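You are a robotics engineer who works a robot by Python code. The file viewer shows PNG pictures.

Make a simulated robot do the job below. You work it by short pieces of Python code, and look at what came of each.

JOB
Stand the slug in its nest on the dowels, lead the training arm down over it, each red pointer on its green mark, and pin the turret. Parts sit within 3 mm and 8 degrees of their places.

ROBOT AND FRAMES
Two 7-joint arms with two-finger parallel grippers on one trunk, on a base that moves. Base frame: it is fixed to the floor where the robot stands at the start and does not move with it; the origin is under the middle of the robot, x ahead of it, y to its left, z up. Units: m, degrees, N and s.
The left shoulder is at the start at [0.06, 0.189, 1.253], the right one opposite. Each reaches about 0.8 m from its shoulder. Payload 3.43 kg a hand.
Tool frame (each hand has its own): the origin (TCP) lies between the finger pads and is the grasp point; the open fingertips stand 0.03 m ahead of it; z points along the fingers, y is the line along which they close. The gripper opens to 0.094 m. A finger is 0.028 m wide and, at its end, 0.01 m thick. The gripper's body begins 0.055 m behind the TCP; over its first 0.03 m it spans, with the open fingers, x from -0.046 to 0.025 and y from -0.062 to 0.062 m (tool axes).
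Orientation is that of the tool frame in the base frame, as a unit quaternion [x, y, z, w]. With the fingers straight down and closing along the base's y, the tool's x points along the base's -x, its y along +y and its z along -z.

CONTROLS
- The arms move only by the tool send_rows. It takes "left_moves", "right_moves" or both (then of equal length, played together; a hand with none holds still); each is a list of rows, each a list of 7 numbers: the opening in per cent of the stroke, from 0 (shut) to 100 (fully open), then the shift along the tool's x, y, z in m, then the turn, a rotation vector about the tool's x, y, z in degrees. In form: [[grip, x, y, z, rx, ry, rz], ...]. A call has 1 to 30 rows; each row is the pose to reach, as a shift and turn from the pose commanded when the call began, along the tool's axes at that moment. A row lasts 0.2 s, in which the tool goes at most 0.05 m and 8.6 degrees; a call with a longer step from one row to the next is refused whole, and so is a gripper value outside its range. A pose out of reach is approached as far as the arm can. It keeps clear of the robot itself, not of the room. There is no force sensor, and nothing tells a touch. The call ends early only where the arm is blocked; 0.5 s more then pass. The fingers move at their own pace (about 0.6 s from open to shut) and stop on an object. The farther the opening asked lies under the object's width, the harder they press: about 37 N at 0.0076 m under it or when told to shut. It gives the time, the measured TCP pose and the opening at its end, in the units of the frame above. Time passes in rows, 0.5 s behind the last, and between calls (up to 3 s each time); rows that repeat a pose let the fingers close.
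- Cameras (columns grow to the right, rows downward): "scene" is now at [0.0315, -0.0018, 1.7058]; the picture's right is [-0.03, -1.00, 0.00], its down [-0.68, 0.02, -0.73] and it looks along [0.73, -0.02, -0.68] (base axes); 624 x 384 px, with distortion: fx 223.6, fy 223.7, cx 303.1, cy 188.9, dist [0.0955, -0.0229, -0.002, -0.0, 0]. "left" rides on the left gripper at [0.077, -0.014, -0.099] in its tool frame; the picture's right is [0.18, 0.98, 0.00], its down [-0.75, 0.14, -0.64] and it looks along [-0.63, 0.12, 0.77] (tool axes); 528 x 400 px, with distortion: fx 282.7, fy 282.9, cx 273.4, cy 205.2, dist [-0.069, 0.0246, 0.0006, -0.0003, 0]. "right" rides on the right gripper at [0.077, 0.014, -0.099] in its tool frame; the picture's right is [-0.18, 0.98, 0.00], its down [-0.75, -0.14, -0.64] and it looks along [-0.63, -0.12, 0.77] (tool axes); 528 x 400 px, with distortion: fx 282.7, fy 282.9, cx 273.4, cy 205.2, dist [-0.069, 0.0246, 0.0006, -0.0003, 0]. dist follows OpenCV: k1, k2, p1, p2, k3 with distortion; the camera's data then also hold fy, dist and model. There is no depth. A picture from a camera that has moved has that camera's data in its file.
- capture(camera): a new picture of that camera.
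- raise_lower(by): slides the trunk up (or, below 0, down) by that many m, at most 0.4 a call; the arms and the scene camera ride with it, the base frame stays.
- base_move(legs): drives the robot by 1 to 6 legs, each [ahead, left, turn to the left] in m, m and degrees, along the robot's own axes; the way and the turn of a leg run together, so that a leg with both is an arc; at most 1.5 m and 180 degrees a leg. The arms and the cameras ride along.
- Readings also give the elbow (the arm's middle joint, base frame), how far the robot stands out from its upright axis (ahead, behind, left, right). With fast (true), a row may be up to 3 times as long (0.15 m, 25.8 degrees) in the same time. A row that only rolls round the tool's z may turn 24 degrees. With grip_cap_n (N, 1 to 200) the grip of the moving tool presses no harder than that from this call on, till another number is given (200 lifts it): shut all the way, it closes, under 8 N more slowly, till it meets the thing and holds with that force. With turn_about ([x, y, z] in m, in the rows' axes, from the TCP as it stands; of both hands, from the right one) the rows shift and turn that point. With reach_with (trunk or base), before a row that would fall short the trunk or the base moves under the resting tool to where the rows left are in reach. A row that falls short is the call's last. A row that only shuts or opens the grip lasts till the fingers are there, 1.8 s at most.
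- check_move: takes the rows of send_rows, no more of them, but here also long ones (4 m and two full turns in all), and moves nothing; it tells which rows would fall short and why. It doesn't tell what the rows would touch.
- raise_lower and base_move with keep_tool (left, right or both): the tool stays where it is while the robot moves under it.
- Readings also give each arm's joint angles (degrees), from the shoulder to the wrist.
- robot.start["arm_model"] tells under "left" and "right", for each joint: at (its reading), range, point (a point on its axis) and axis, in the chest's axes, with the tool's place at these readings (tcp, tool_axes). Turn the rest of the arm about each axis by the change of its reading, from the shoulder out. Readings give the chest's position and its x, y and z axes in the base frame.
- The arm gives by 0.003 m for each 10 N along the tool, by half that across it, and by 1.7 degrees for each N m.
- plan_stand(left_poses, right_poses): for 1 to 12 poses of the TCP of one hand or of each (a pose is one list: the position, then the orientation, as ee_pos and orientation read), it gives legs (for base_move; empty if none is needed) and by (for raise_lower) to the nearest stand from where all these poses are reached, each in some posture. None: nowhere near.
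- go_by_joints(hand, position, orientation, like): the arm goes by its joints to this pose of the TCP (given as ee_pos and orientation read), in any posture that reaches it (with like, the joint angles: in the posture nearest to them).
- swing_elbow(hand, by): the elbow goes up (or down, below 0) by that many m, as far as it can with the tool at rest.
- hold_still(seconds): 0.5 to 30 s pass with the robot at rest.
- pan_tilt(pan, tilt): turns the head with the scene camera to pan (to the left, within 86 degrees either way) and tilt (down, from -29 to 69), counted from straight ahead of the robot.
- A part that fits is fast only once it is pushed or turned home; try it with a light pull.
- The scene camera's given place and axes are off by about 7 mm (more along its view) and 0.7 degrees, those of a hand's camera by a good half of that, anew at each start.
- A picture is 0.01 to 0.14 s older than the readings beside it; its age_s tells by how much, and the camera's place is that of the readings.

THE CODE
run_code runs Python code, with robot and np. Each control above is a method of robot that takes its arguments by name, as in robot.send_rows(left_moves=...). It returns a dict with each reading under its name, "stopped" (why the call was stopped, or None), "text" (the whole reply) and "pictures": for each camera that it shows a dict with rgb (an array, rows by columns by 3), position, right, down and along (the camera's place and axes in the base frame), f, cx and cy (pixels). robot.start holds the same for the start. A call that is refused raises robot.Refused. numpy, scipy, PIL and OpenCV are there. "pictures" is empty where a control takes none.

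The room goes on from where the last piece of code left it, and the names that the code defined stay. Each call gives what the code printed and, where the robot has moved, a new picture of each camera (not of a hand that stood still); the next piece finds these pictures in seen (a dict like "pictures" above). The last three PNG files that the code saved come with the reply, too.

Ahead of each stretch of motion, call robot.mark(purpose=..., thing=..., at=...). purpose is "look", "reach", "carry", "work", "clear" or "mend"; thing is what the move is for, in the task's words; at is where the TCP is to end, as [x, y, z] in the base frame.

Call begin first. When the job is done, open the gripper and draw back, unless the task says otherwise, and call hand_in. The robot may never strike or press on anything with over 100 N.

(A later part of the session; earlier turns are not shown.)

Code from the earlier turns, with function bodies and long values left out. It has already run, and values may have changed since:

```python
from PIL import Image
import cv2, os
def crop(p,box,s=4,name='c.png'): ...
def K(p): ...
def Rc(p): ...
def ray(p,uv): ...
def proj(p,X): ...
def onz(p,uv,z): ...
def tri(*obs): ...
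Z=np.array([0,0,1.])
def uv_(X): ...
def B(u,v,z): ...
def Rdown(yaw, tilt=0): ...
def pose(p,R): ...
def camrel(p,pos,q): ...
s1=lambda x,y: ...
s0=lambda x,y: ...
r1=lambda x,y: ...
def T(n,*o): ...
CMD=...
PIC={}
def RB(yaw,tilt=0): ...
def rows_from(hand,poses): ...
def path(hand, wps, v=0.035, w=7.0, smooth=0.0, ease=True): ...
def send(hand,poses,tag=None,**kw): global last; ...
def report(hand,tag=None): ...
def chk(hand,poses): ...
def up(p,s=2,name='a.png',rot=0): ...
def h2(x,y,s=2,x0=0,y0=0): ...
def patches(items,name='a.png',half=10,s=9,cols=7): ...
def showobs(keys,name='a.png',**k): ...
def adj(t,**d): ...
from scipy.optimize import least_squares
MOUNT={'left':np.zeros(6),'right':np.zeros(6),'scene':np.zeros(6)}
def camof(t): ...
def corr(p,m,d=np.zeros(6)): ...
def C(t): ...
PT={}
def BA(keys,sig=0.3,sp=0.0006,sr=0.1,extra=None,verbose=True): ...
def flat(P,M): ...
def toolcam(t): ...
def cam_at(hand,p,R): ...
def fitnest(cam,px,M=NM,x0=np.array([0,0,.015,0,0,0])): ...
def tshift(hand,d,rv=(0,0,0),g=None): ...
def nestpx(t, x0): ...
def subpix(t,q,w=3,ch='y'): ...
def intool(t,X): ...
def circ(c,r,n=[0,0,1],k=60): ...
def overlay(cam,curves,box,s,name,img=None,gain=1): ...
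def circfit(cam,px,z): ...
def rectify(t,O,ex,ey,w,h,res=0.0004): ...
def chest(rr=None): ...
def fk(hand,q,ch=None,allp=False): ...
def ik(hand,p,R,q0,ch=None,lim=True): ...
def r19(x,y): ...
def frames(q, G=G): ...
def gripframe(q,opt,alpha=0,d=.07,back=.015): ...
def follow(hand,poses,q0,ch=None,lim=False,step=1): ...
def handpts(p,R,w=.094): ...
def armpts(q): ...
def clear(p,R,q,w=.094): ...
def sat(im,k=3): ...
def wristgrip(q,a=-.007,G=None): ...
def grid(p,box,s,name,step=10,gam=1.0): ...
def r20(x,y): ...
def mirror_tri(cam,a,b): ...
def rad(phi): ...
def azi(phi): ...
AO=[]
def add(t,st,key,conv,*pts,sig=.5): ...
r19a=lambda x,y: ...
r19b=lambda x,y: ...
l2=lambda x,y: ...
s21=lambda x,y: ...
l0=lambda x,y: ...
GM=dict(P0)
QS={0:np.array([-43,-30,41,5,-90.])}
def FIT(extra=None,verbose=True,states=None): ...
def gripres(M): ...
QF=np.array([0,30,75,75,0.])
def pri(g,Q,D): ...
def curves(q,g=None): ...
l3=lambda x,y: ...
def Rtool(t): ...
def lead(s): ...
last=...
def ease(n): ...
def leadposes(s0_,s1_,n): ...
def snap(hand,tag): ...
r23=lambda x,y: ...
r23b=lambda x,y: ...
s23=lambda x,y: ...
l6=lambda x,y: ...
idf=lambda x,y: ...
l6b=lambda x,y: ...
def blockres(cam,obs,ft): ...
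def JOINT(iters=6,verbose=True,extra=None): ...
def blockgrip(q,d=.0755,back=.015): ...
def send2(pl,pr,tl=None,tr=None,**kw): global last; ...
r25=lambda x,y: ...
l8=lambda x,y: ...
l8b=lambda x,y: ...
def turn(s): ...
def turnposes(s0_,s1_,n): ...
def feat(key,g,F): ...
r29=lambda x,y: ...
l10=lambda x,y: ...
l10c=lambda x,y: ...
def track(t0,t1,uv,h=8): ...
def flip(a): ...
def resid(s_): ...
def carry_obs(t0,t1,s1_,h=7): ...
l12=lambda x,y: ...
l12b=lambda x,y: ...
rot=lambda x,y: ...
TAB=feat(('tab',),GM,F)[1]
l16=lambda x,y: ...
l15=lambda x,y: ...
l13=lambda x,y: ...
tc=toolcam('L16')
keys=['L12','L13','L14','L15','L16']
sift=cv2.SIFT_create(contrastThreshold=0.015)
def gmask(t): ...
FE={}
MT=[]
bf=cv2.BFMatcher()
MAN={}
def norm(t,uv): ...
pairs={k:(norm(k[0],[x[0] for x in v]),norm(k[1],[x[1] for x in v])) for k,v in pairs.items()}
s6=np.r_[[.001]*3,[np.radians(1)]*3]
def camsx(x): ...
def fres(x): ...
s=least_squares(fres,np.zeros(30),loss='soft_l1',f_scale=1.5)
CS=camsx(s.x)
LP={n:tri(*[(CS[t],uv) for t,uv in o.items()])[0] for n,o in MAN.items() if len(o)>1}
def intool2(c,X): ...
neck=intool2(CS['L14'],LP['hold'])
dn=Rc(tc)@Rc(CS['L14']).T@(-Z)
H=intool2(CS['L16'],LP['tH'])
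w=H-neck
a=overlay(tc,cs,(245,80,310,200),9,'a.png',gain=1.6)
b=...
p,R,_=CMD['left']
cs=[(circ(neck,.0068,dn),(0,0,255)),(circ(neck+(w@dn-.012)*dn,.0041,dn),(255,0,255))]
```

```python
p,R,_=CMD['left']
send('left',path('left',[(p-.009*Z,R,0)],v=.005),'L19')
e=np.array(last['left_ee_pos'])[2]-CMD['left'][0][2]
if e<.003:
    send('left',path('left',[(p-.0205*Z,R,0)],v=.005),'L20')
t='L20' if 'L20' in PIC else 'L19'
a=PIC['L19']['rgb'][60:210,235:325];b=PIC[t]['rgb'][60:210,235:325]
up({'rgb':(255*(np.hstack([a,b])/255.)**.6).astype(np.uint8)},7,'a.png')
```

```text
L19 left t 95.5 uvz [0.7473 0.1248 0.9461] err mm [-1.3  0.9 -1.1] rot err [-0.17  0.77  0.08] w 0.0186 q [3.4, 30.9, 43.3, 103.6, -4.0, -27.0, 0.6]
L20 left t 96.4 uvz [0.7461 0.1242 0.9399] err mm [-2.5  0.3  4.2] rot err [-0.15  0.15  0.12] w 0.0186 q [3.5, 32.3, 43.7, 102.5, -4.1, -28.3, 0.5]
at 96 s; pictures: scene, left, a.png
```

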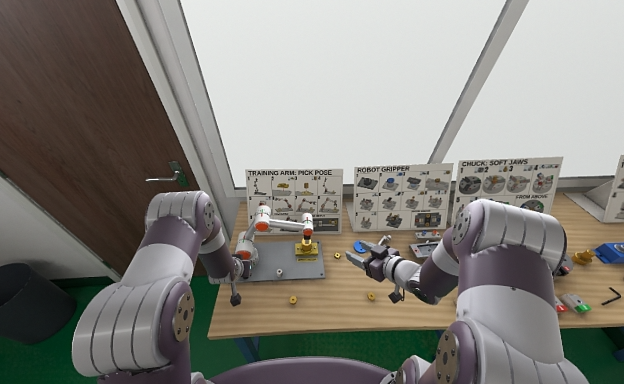

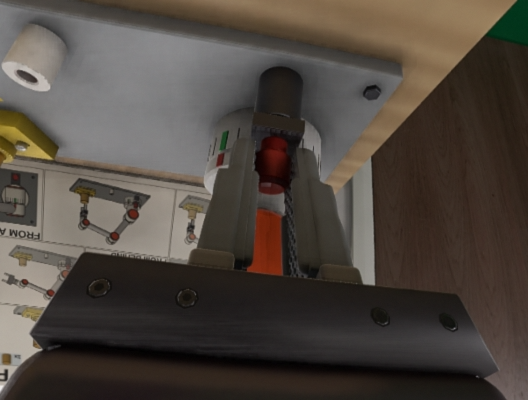

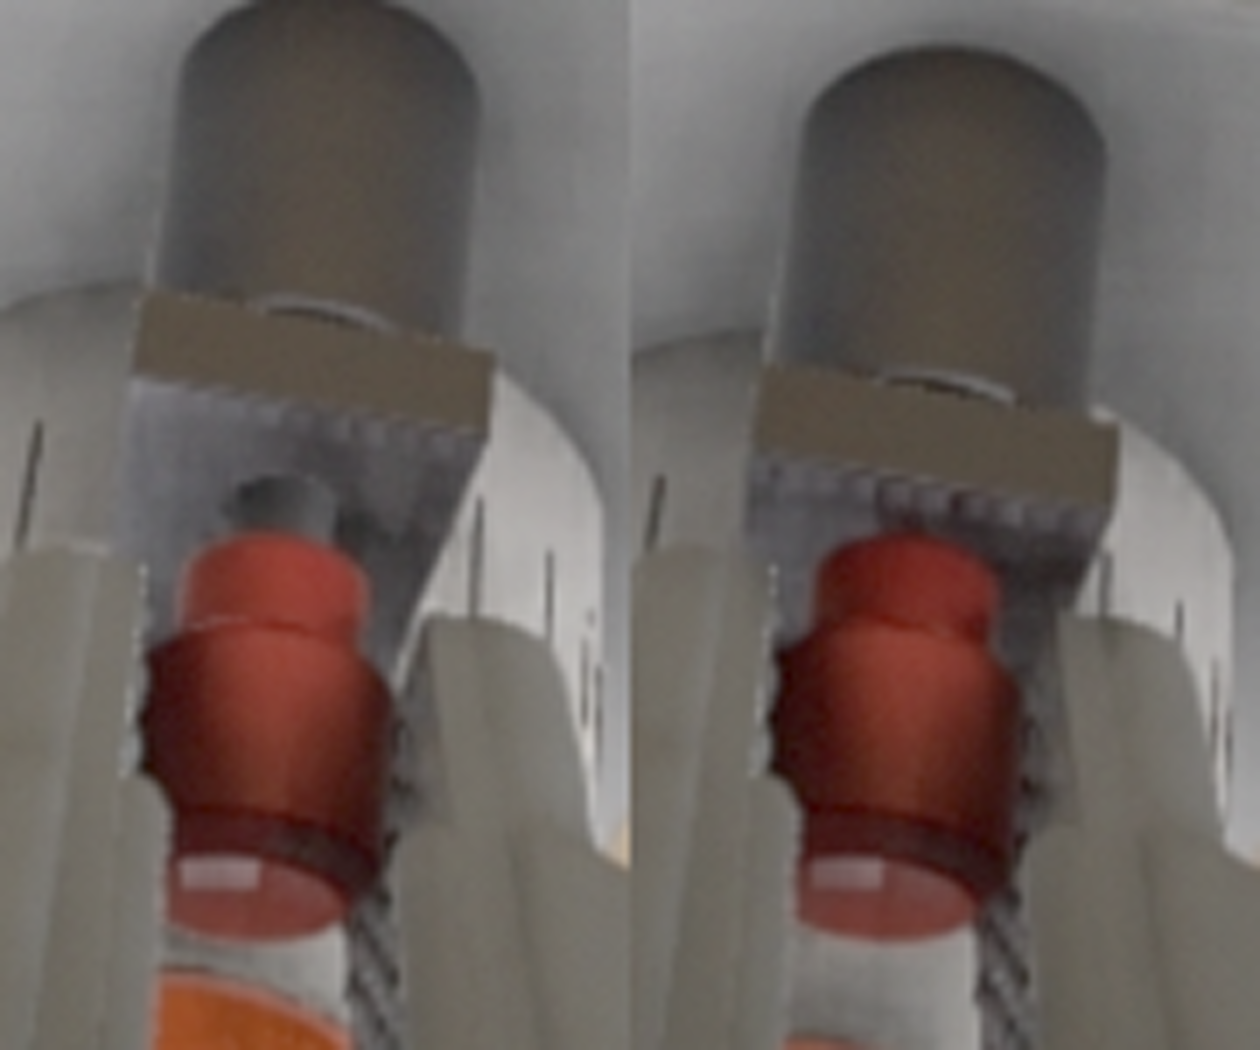

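```python
p,R,_=CMD['left']
LE=(B(.675,.085,1.07),RB(-8,36),70)
robot.mark(purpose="clear",thing="pin",at=[float(x) for x in LE[0]])
p1=p+B(-.0008,0,.004)
pl=[(p1,R,0),(p1,R,42)]
send('left',pl)
send('left',path('left',[(p1+R.apply([0,0,-.045]),R,50),LE],v=.025,smooth=.5),'L21')
snap('right','R32');snap('scene','S32')
cs=curves(QF)+[(circ(PT['slug'],.019),(0,160,0)),(circ(TAB+.0255*Z,.007),(0,160,0))]
up(PIC['L21'],2.5,'a.png',rot=2)
_=overlay(C('R32'),cs,(280,0,528,200),5,'b.png',gain=1.3)
grid(PIC['S32'],(225,195,345,295),9,'c.png')
```

```text
None left t 97.3 uvz [0.7479 0.1248 0.9406] err mm [0.  0.9 0.9] rot err [-0.09 -0.22  0.16] w 0.0393 q [3.5, 32.0, 44.1, 102.8, -4.0, -29.1, 0.4]
L21 left t 99.6 uvz [0.6763 0.0848 1.069 ] err mm [ 1.3 -0.2 -1. ] rot err [-0.    0.37 -0.08] w 0.0657 q [-1.5, 0.7, 41.3, 131.7, -8.1, -29.5, 1.4]
at 100 s; pictures: scene, left, a.png, b.png, c.png
```

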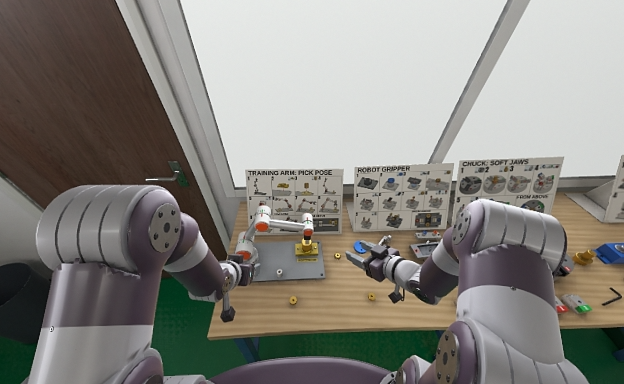

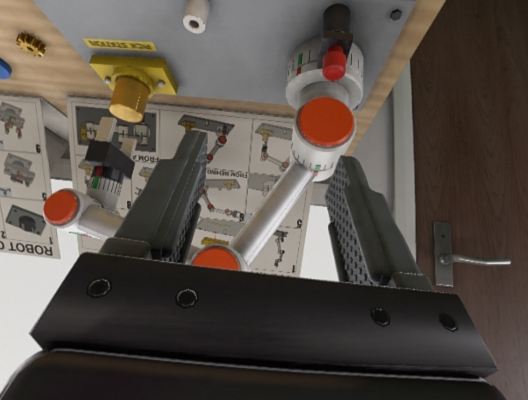

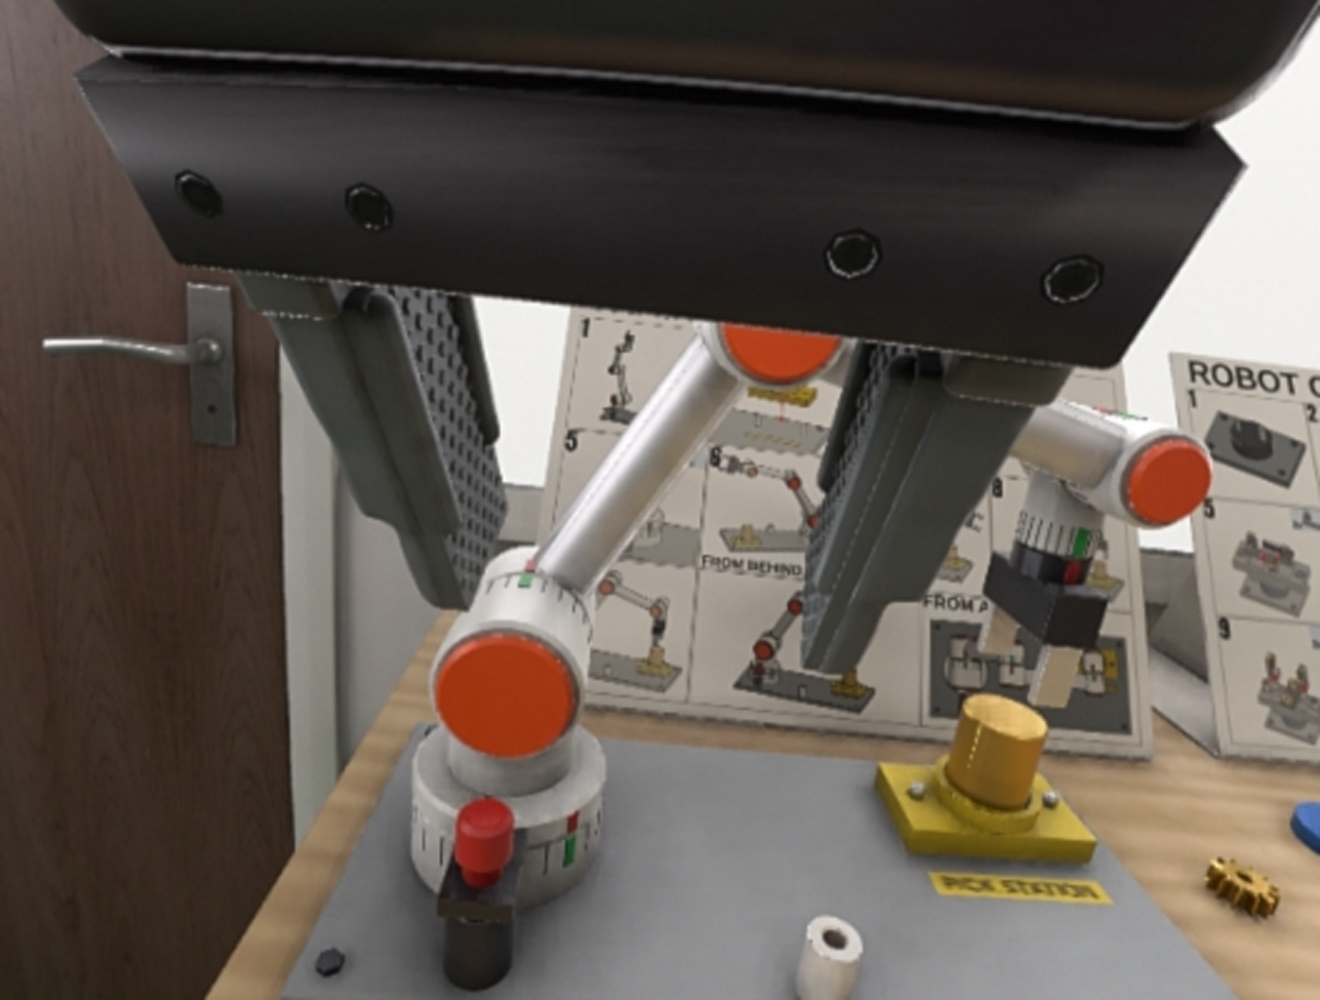

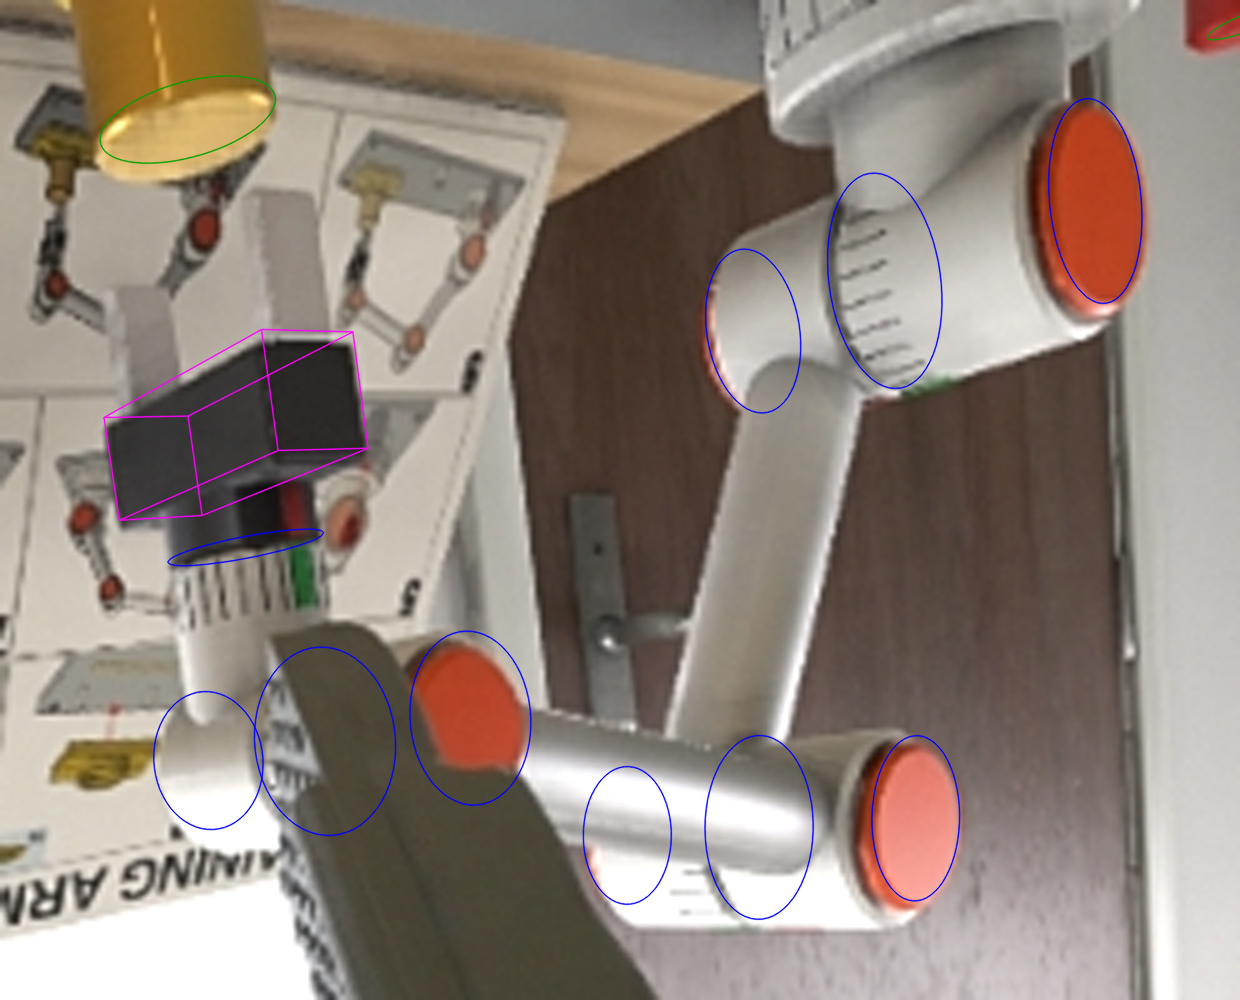

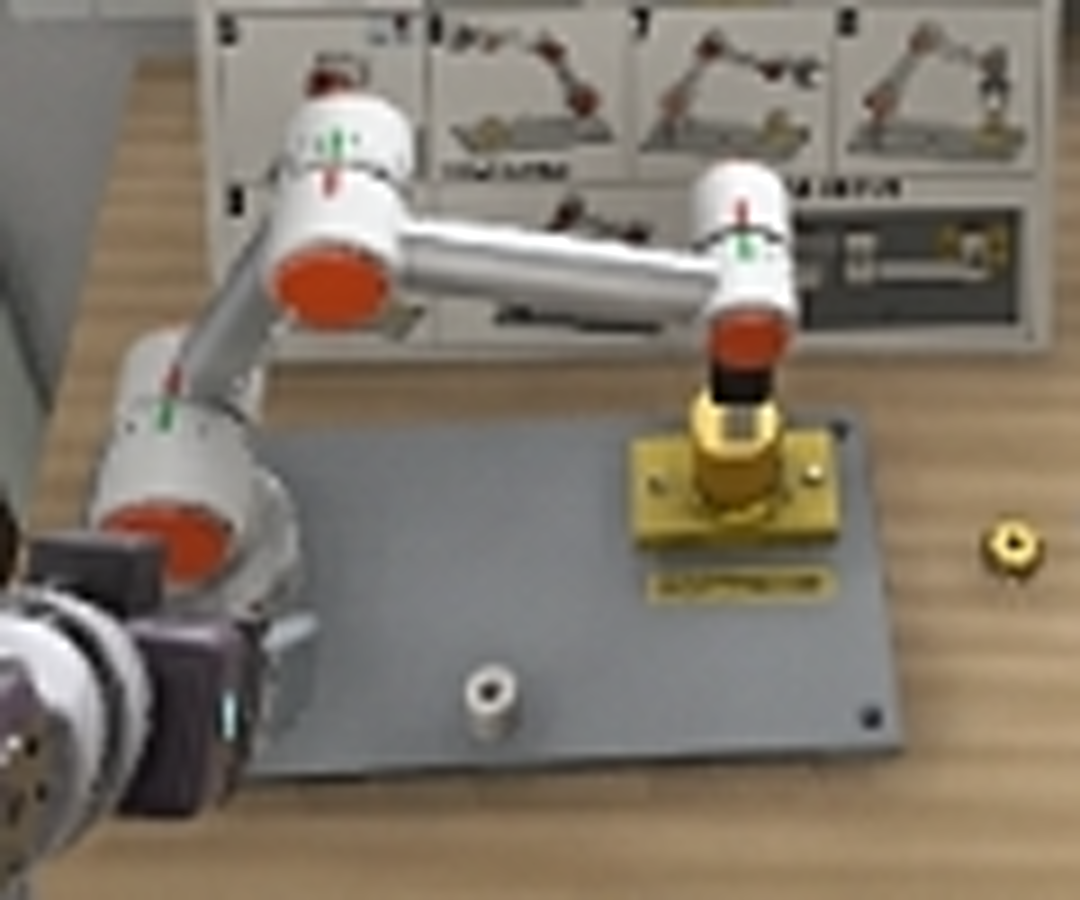

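```python
grid(PIC['L21'],(35,30,185,240),5,'a.png',gam=.8)
grid(PIC['L21'],(280,0,375,190),6,'b.png',gam=.8)
a=PIC['S1']['rgb'][235:320,280:480];b=PIC['S32']['rgb'][235:320,280:480]
up({'rgb':np.vstack([a,b])},6,'c.png')
print('right view change since release',track('R31','R32',(326,87),12)-[326,87],track('R31','R32',(316,22),12)-[316,22])
```

```text
right view change since release [ 0.4041 -0.3001] [ 0.3409 -0.5648]
at 100 s; pictures: a.png, b.png, c.png
```

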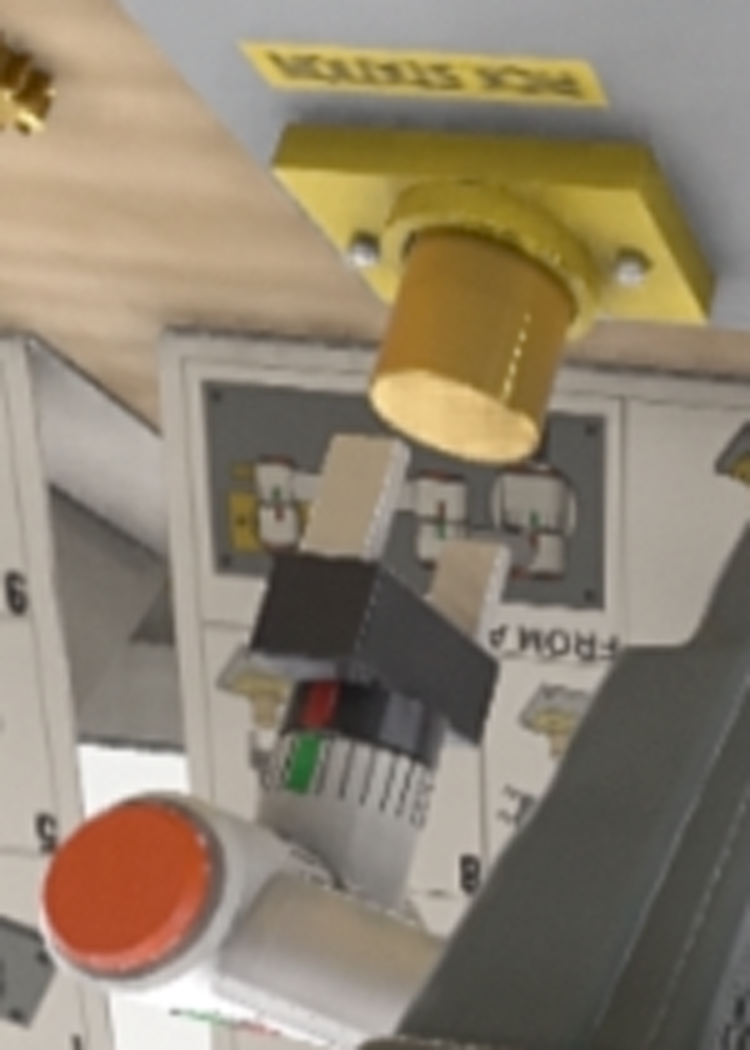

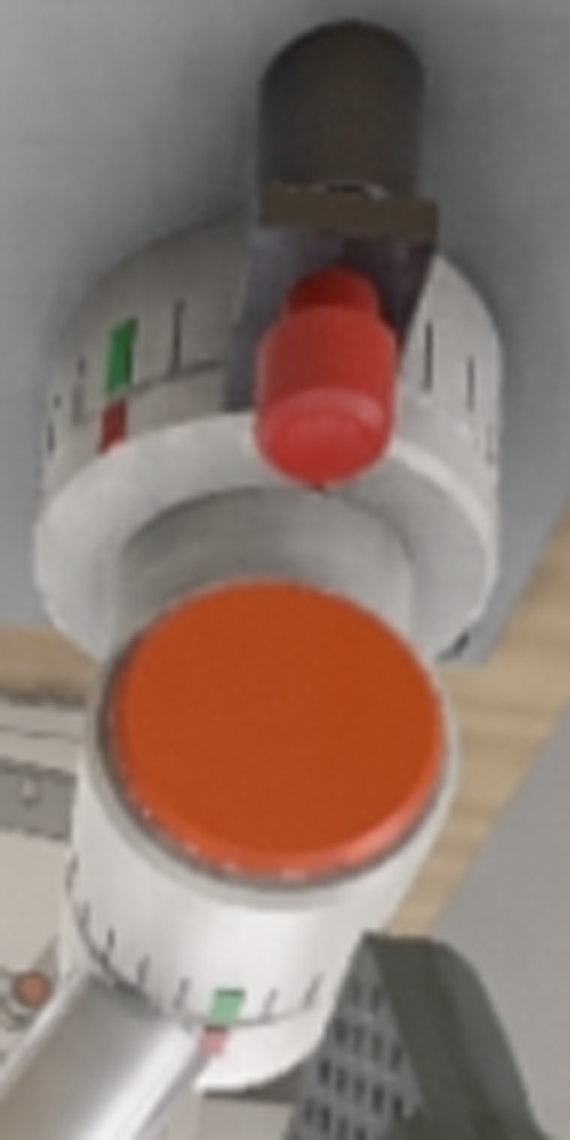

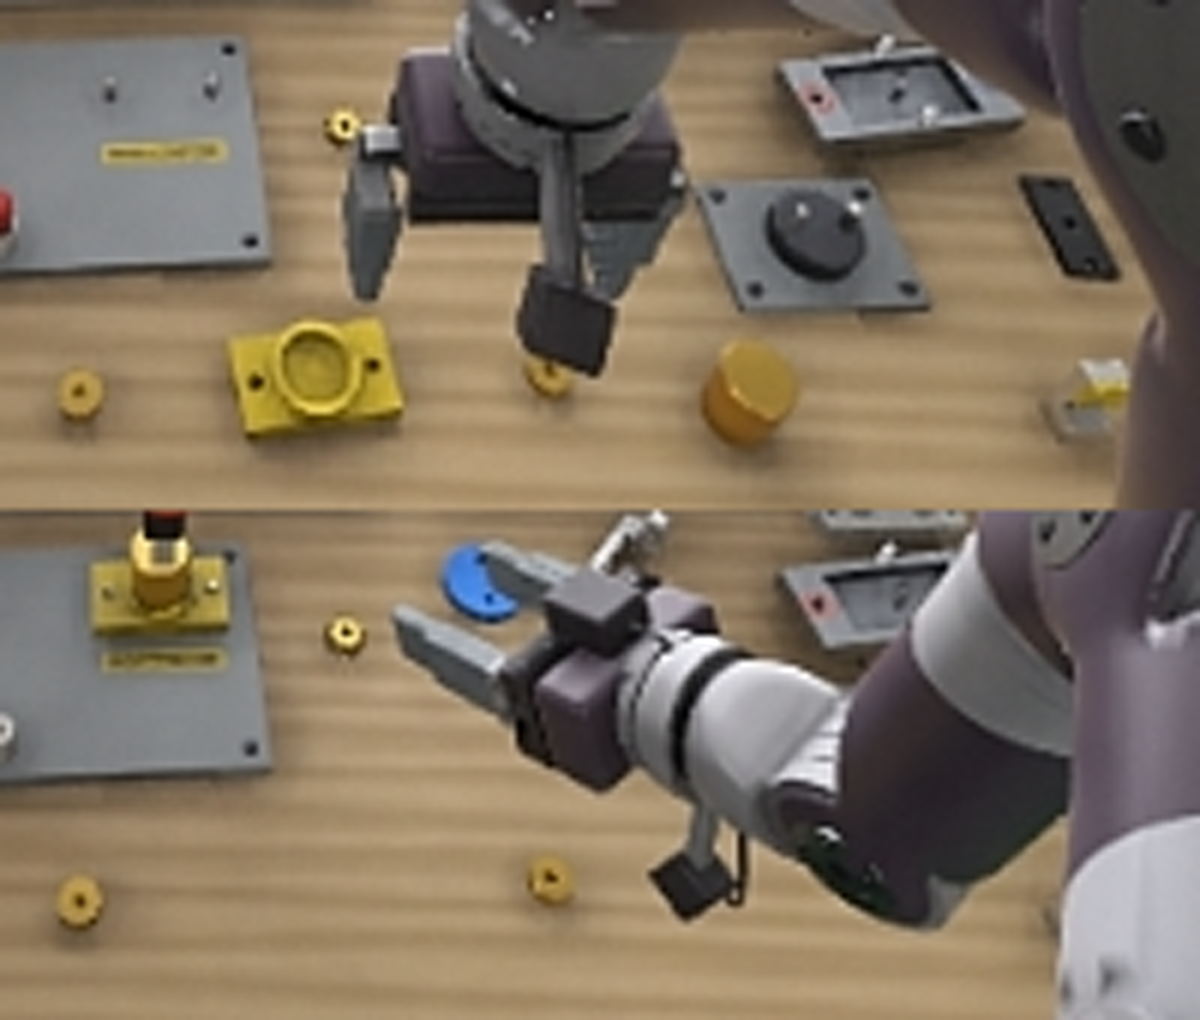

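```python
la=lambda x,y:h2(x,y,5,35,30);lb=lambda x,y:h2(x,y,6,280,0);rb=lambda x,y:h2(x,y,5,280,0);sb=lambda x,y:h2(x,y,9,225,195)
QS[6]=QF.copy()
for k,q in {(-1,1,1):(278,551),(-1,-1,1):(381,560),(-1,1,0):(248,650),(-1,-1,0):(353,655),(1,-1,1):(502,660),(1,-1,0):(480,745)}.items(): add('L21',6,('blk',*k),la,q,sig=.7)
add('L21',6,('cap',3,'n'),la,(118,881));add('L21',6,('red5',),la,(318,704),sig=.7)
for i,q in enumerate([(302,763),(326,763),(348,771),(369,778),(390,787)]): add('L21',6,('tick5',i),la,q,sig=.6)
add('L21',6,('W','slug'),la,(453,416),sig=.4);add('L21',6,('W','lbF'),la,(238,42),sig=.6)
add('L21',6,('tick0',0),lb,(120,356));add('L21',6,('red0',),lb,(114,425));add('L21',6,('tick0',-1),lb,(179,335))
add('L21',6,('tick1',0),lb,(227,1006));add('L21',6,('red1',),lb,(213,1040));add('L21',6,('cap',1,'n'),lb,(279,716))
add('L21',6,('W','tA'),lb,(256,223));add('L21',6,('W','tB'),lb,(438,238))
for k,q in {(-1,-1,1):(352,341),(-1,1,1):(262,338),(-1,-1,0):(367,450),(1,1,1):(105,424),(1,1,0):(119,524)}.items(): add('R32',6,('blk',*k),rb,q,sig=.7)
add('R32',6,('cap',1,'n'),rb,(1100,205),sig=.7);add('R32',6,('cap',2,'n'),rb,(917,822));add('R32',6,('W','slug'),rb,(190,135),sig=.6)
add('R32',6,('tick5',0),rb,(303,577),sig=.7);add('R32',6,('red5',),rb,(293,507),sig=.7)
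for key,q in {('cap',2,'n'):(331,290),('tick2',0):(337,143),('red2',):(332,181),('tick1',0):(166,415),('red1',):(174,380),('cap',3,'n'):(750,341),('red3',):(743,212),('tick3',-5):(745,247)}.items(): add('S32',6,key,sb,q,sig=.35)
JOINT(verbose=False);resid(6)
print({k:round(GM[k],1) for k in('pr1','g1','pr2','ph2','pr3','ph3','pr5','g5')})
o,d=ray(C('L21'),lb(323,445));t_=((PT['tH']-o)[:2]@d[:2])/(d[:2]@d[:2]);X=o+t_*d
print('pin top over tab',(X-PT['tH'])*1000,' knob height in holder',(PT['pin']-PT['hold'])[2]*1000)
```

```text
cost 419 it 2 step 0.03
  big L10 ('fore',) 3.0
  big L10 ('blk', 1, -1, 1) -2.9
  big L11 ('blk', 1, -1, 1) -2.7
  big L12 ('W', 'dL') 3.0
  big L12 ('W', 'dR') 3.0
  big L3 ('tip', 1) -3.6
state 0 [-44.88 -29.93  44.97  -0.02 -89.87] [0.25 0.22 0.36 0.29 0.43]
state 1 [ -0.1   28.99  74.53   0.81 -89.56] [0.18 0.19 0.3  0.49 0.74]
state 2 [  0.09  29.69  75.27   0.36 -89.93] [0.16 0.15 0.24 0.33 0.42]
state 3 [ 0.37 29.88 75.6  73.89 -0.07] [0.19 0.15 0.2  0.29 0.46]
state 4 [ 0.28 29.74 75.64 74.28  1.08] [0.31 0.3  0.33 0.62 0.97]
state 5 [ 0.18 30.   75.   75.    0.  ] [ 0.35 30.   30.   30.   30.  ]
state 6 [ 0.08 29.9  75.06 74.97 -0.  ] [0.19 0.22 0.3  0.49 0.65]
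wrist [0.3 0.3 0.2]
tips [0.3 0.1 0.2]
elbow [0.1 0.2 0.1]
tips - slug [ 0.5827 -0.5305 22.0188]
{'pr1': np.float64(-30.5), 'g1': np.float64(-0.1), 'pr2': np.float64(-105.2), 'ph2': np.float64(-29.6), 'pr3': np.float64(-178.5), 'ph3': np.float64(-29.5), 'pr5': np.float64(-1.5), 'g5': np.float64(-0.4)}
pin top over tab [-0.0133  0.0268 26.1949]  knob height in holder 25.87784812267213
at 100 s; pictures: none, as the robot has not moved
```

Request:
hand_in()

```text
Handed in.
```

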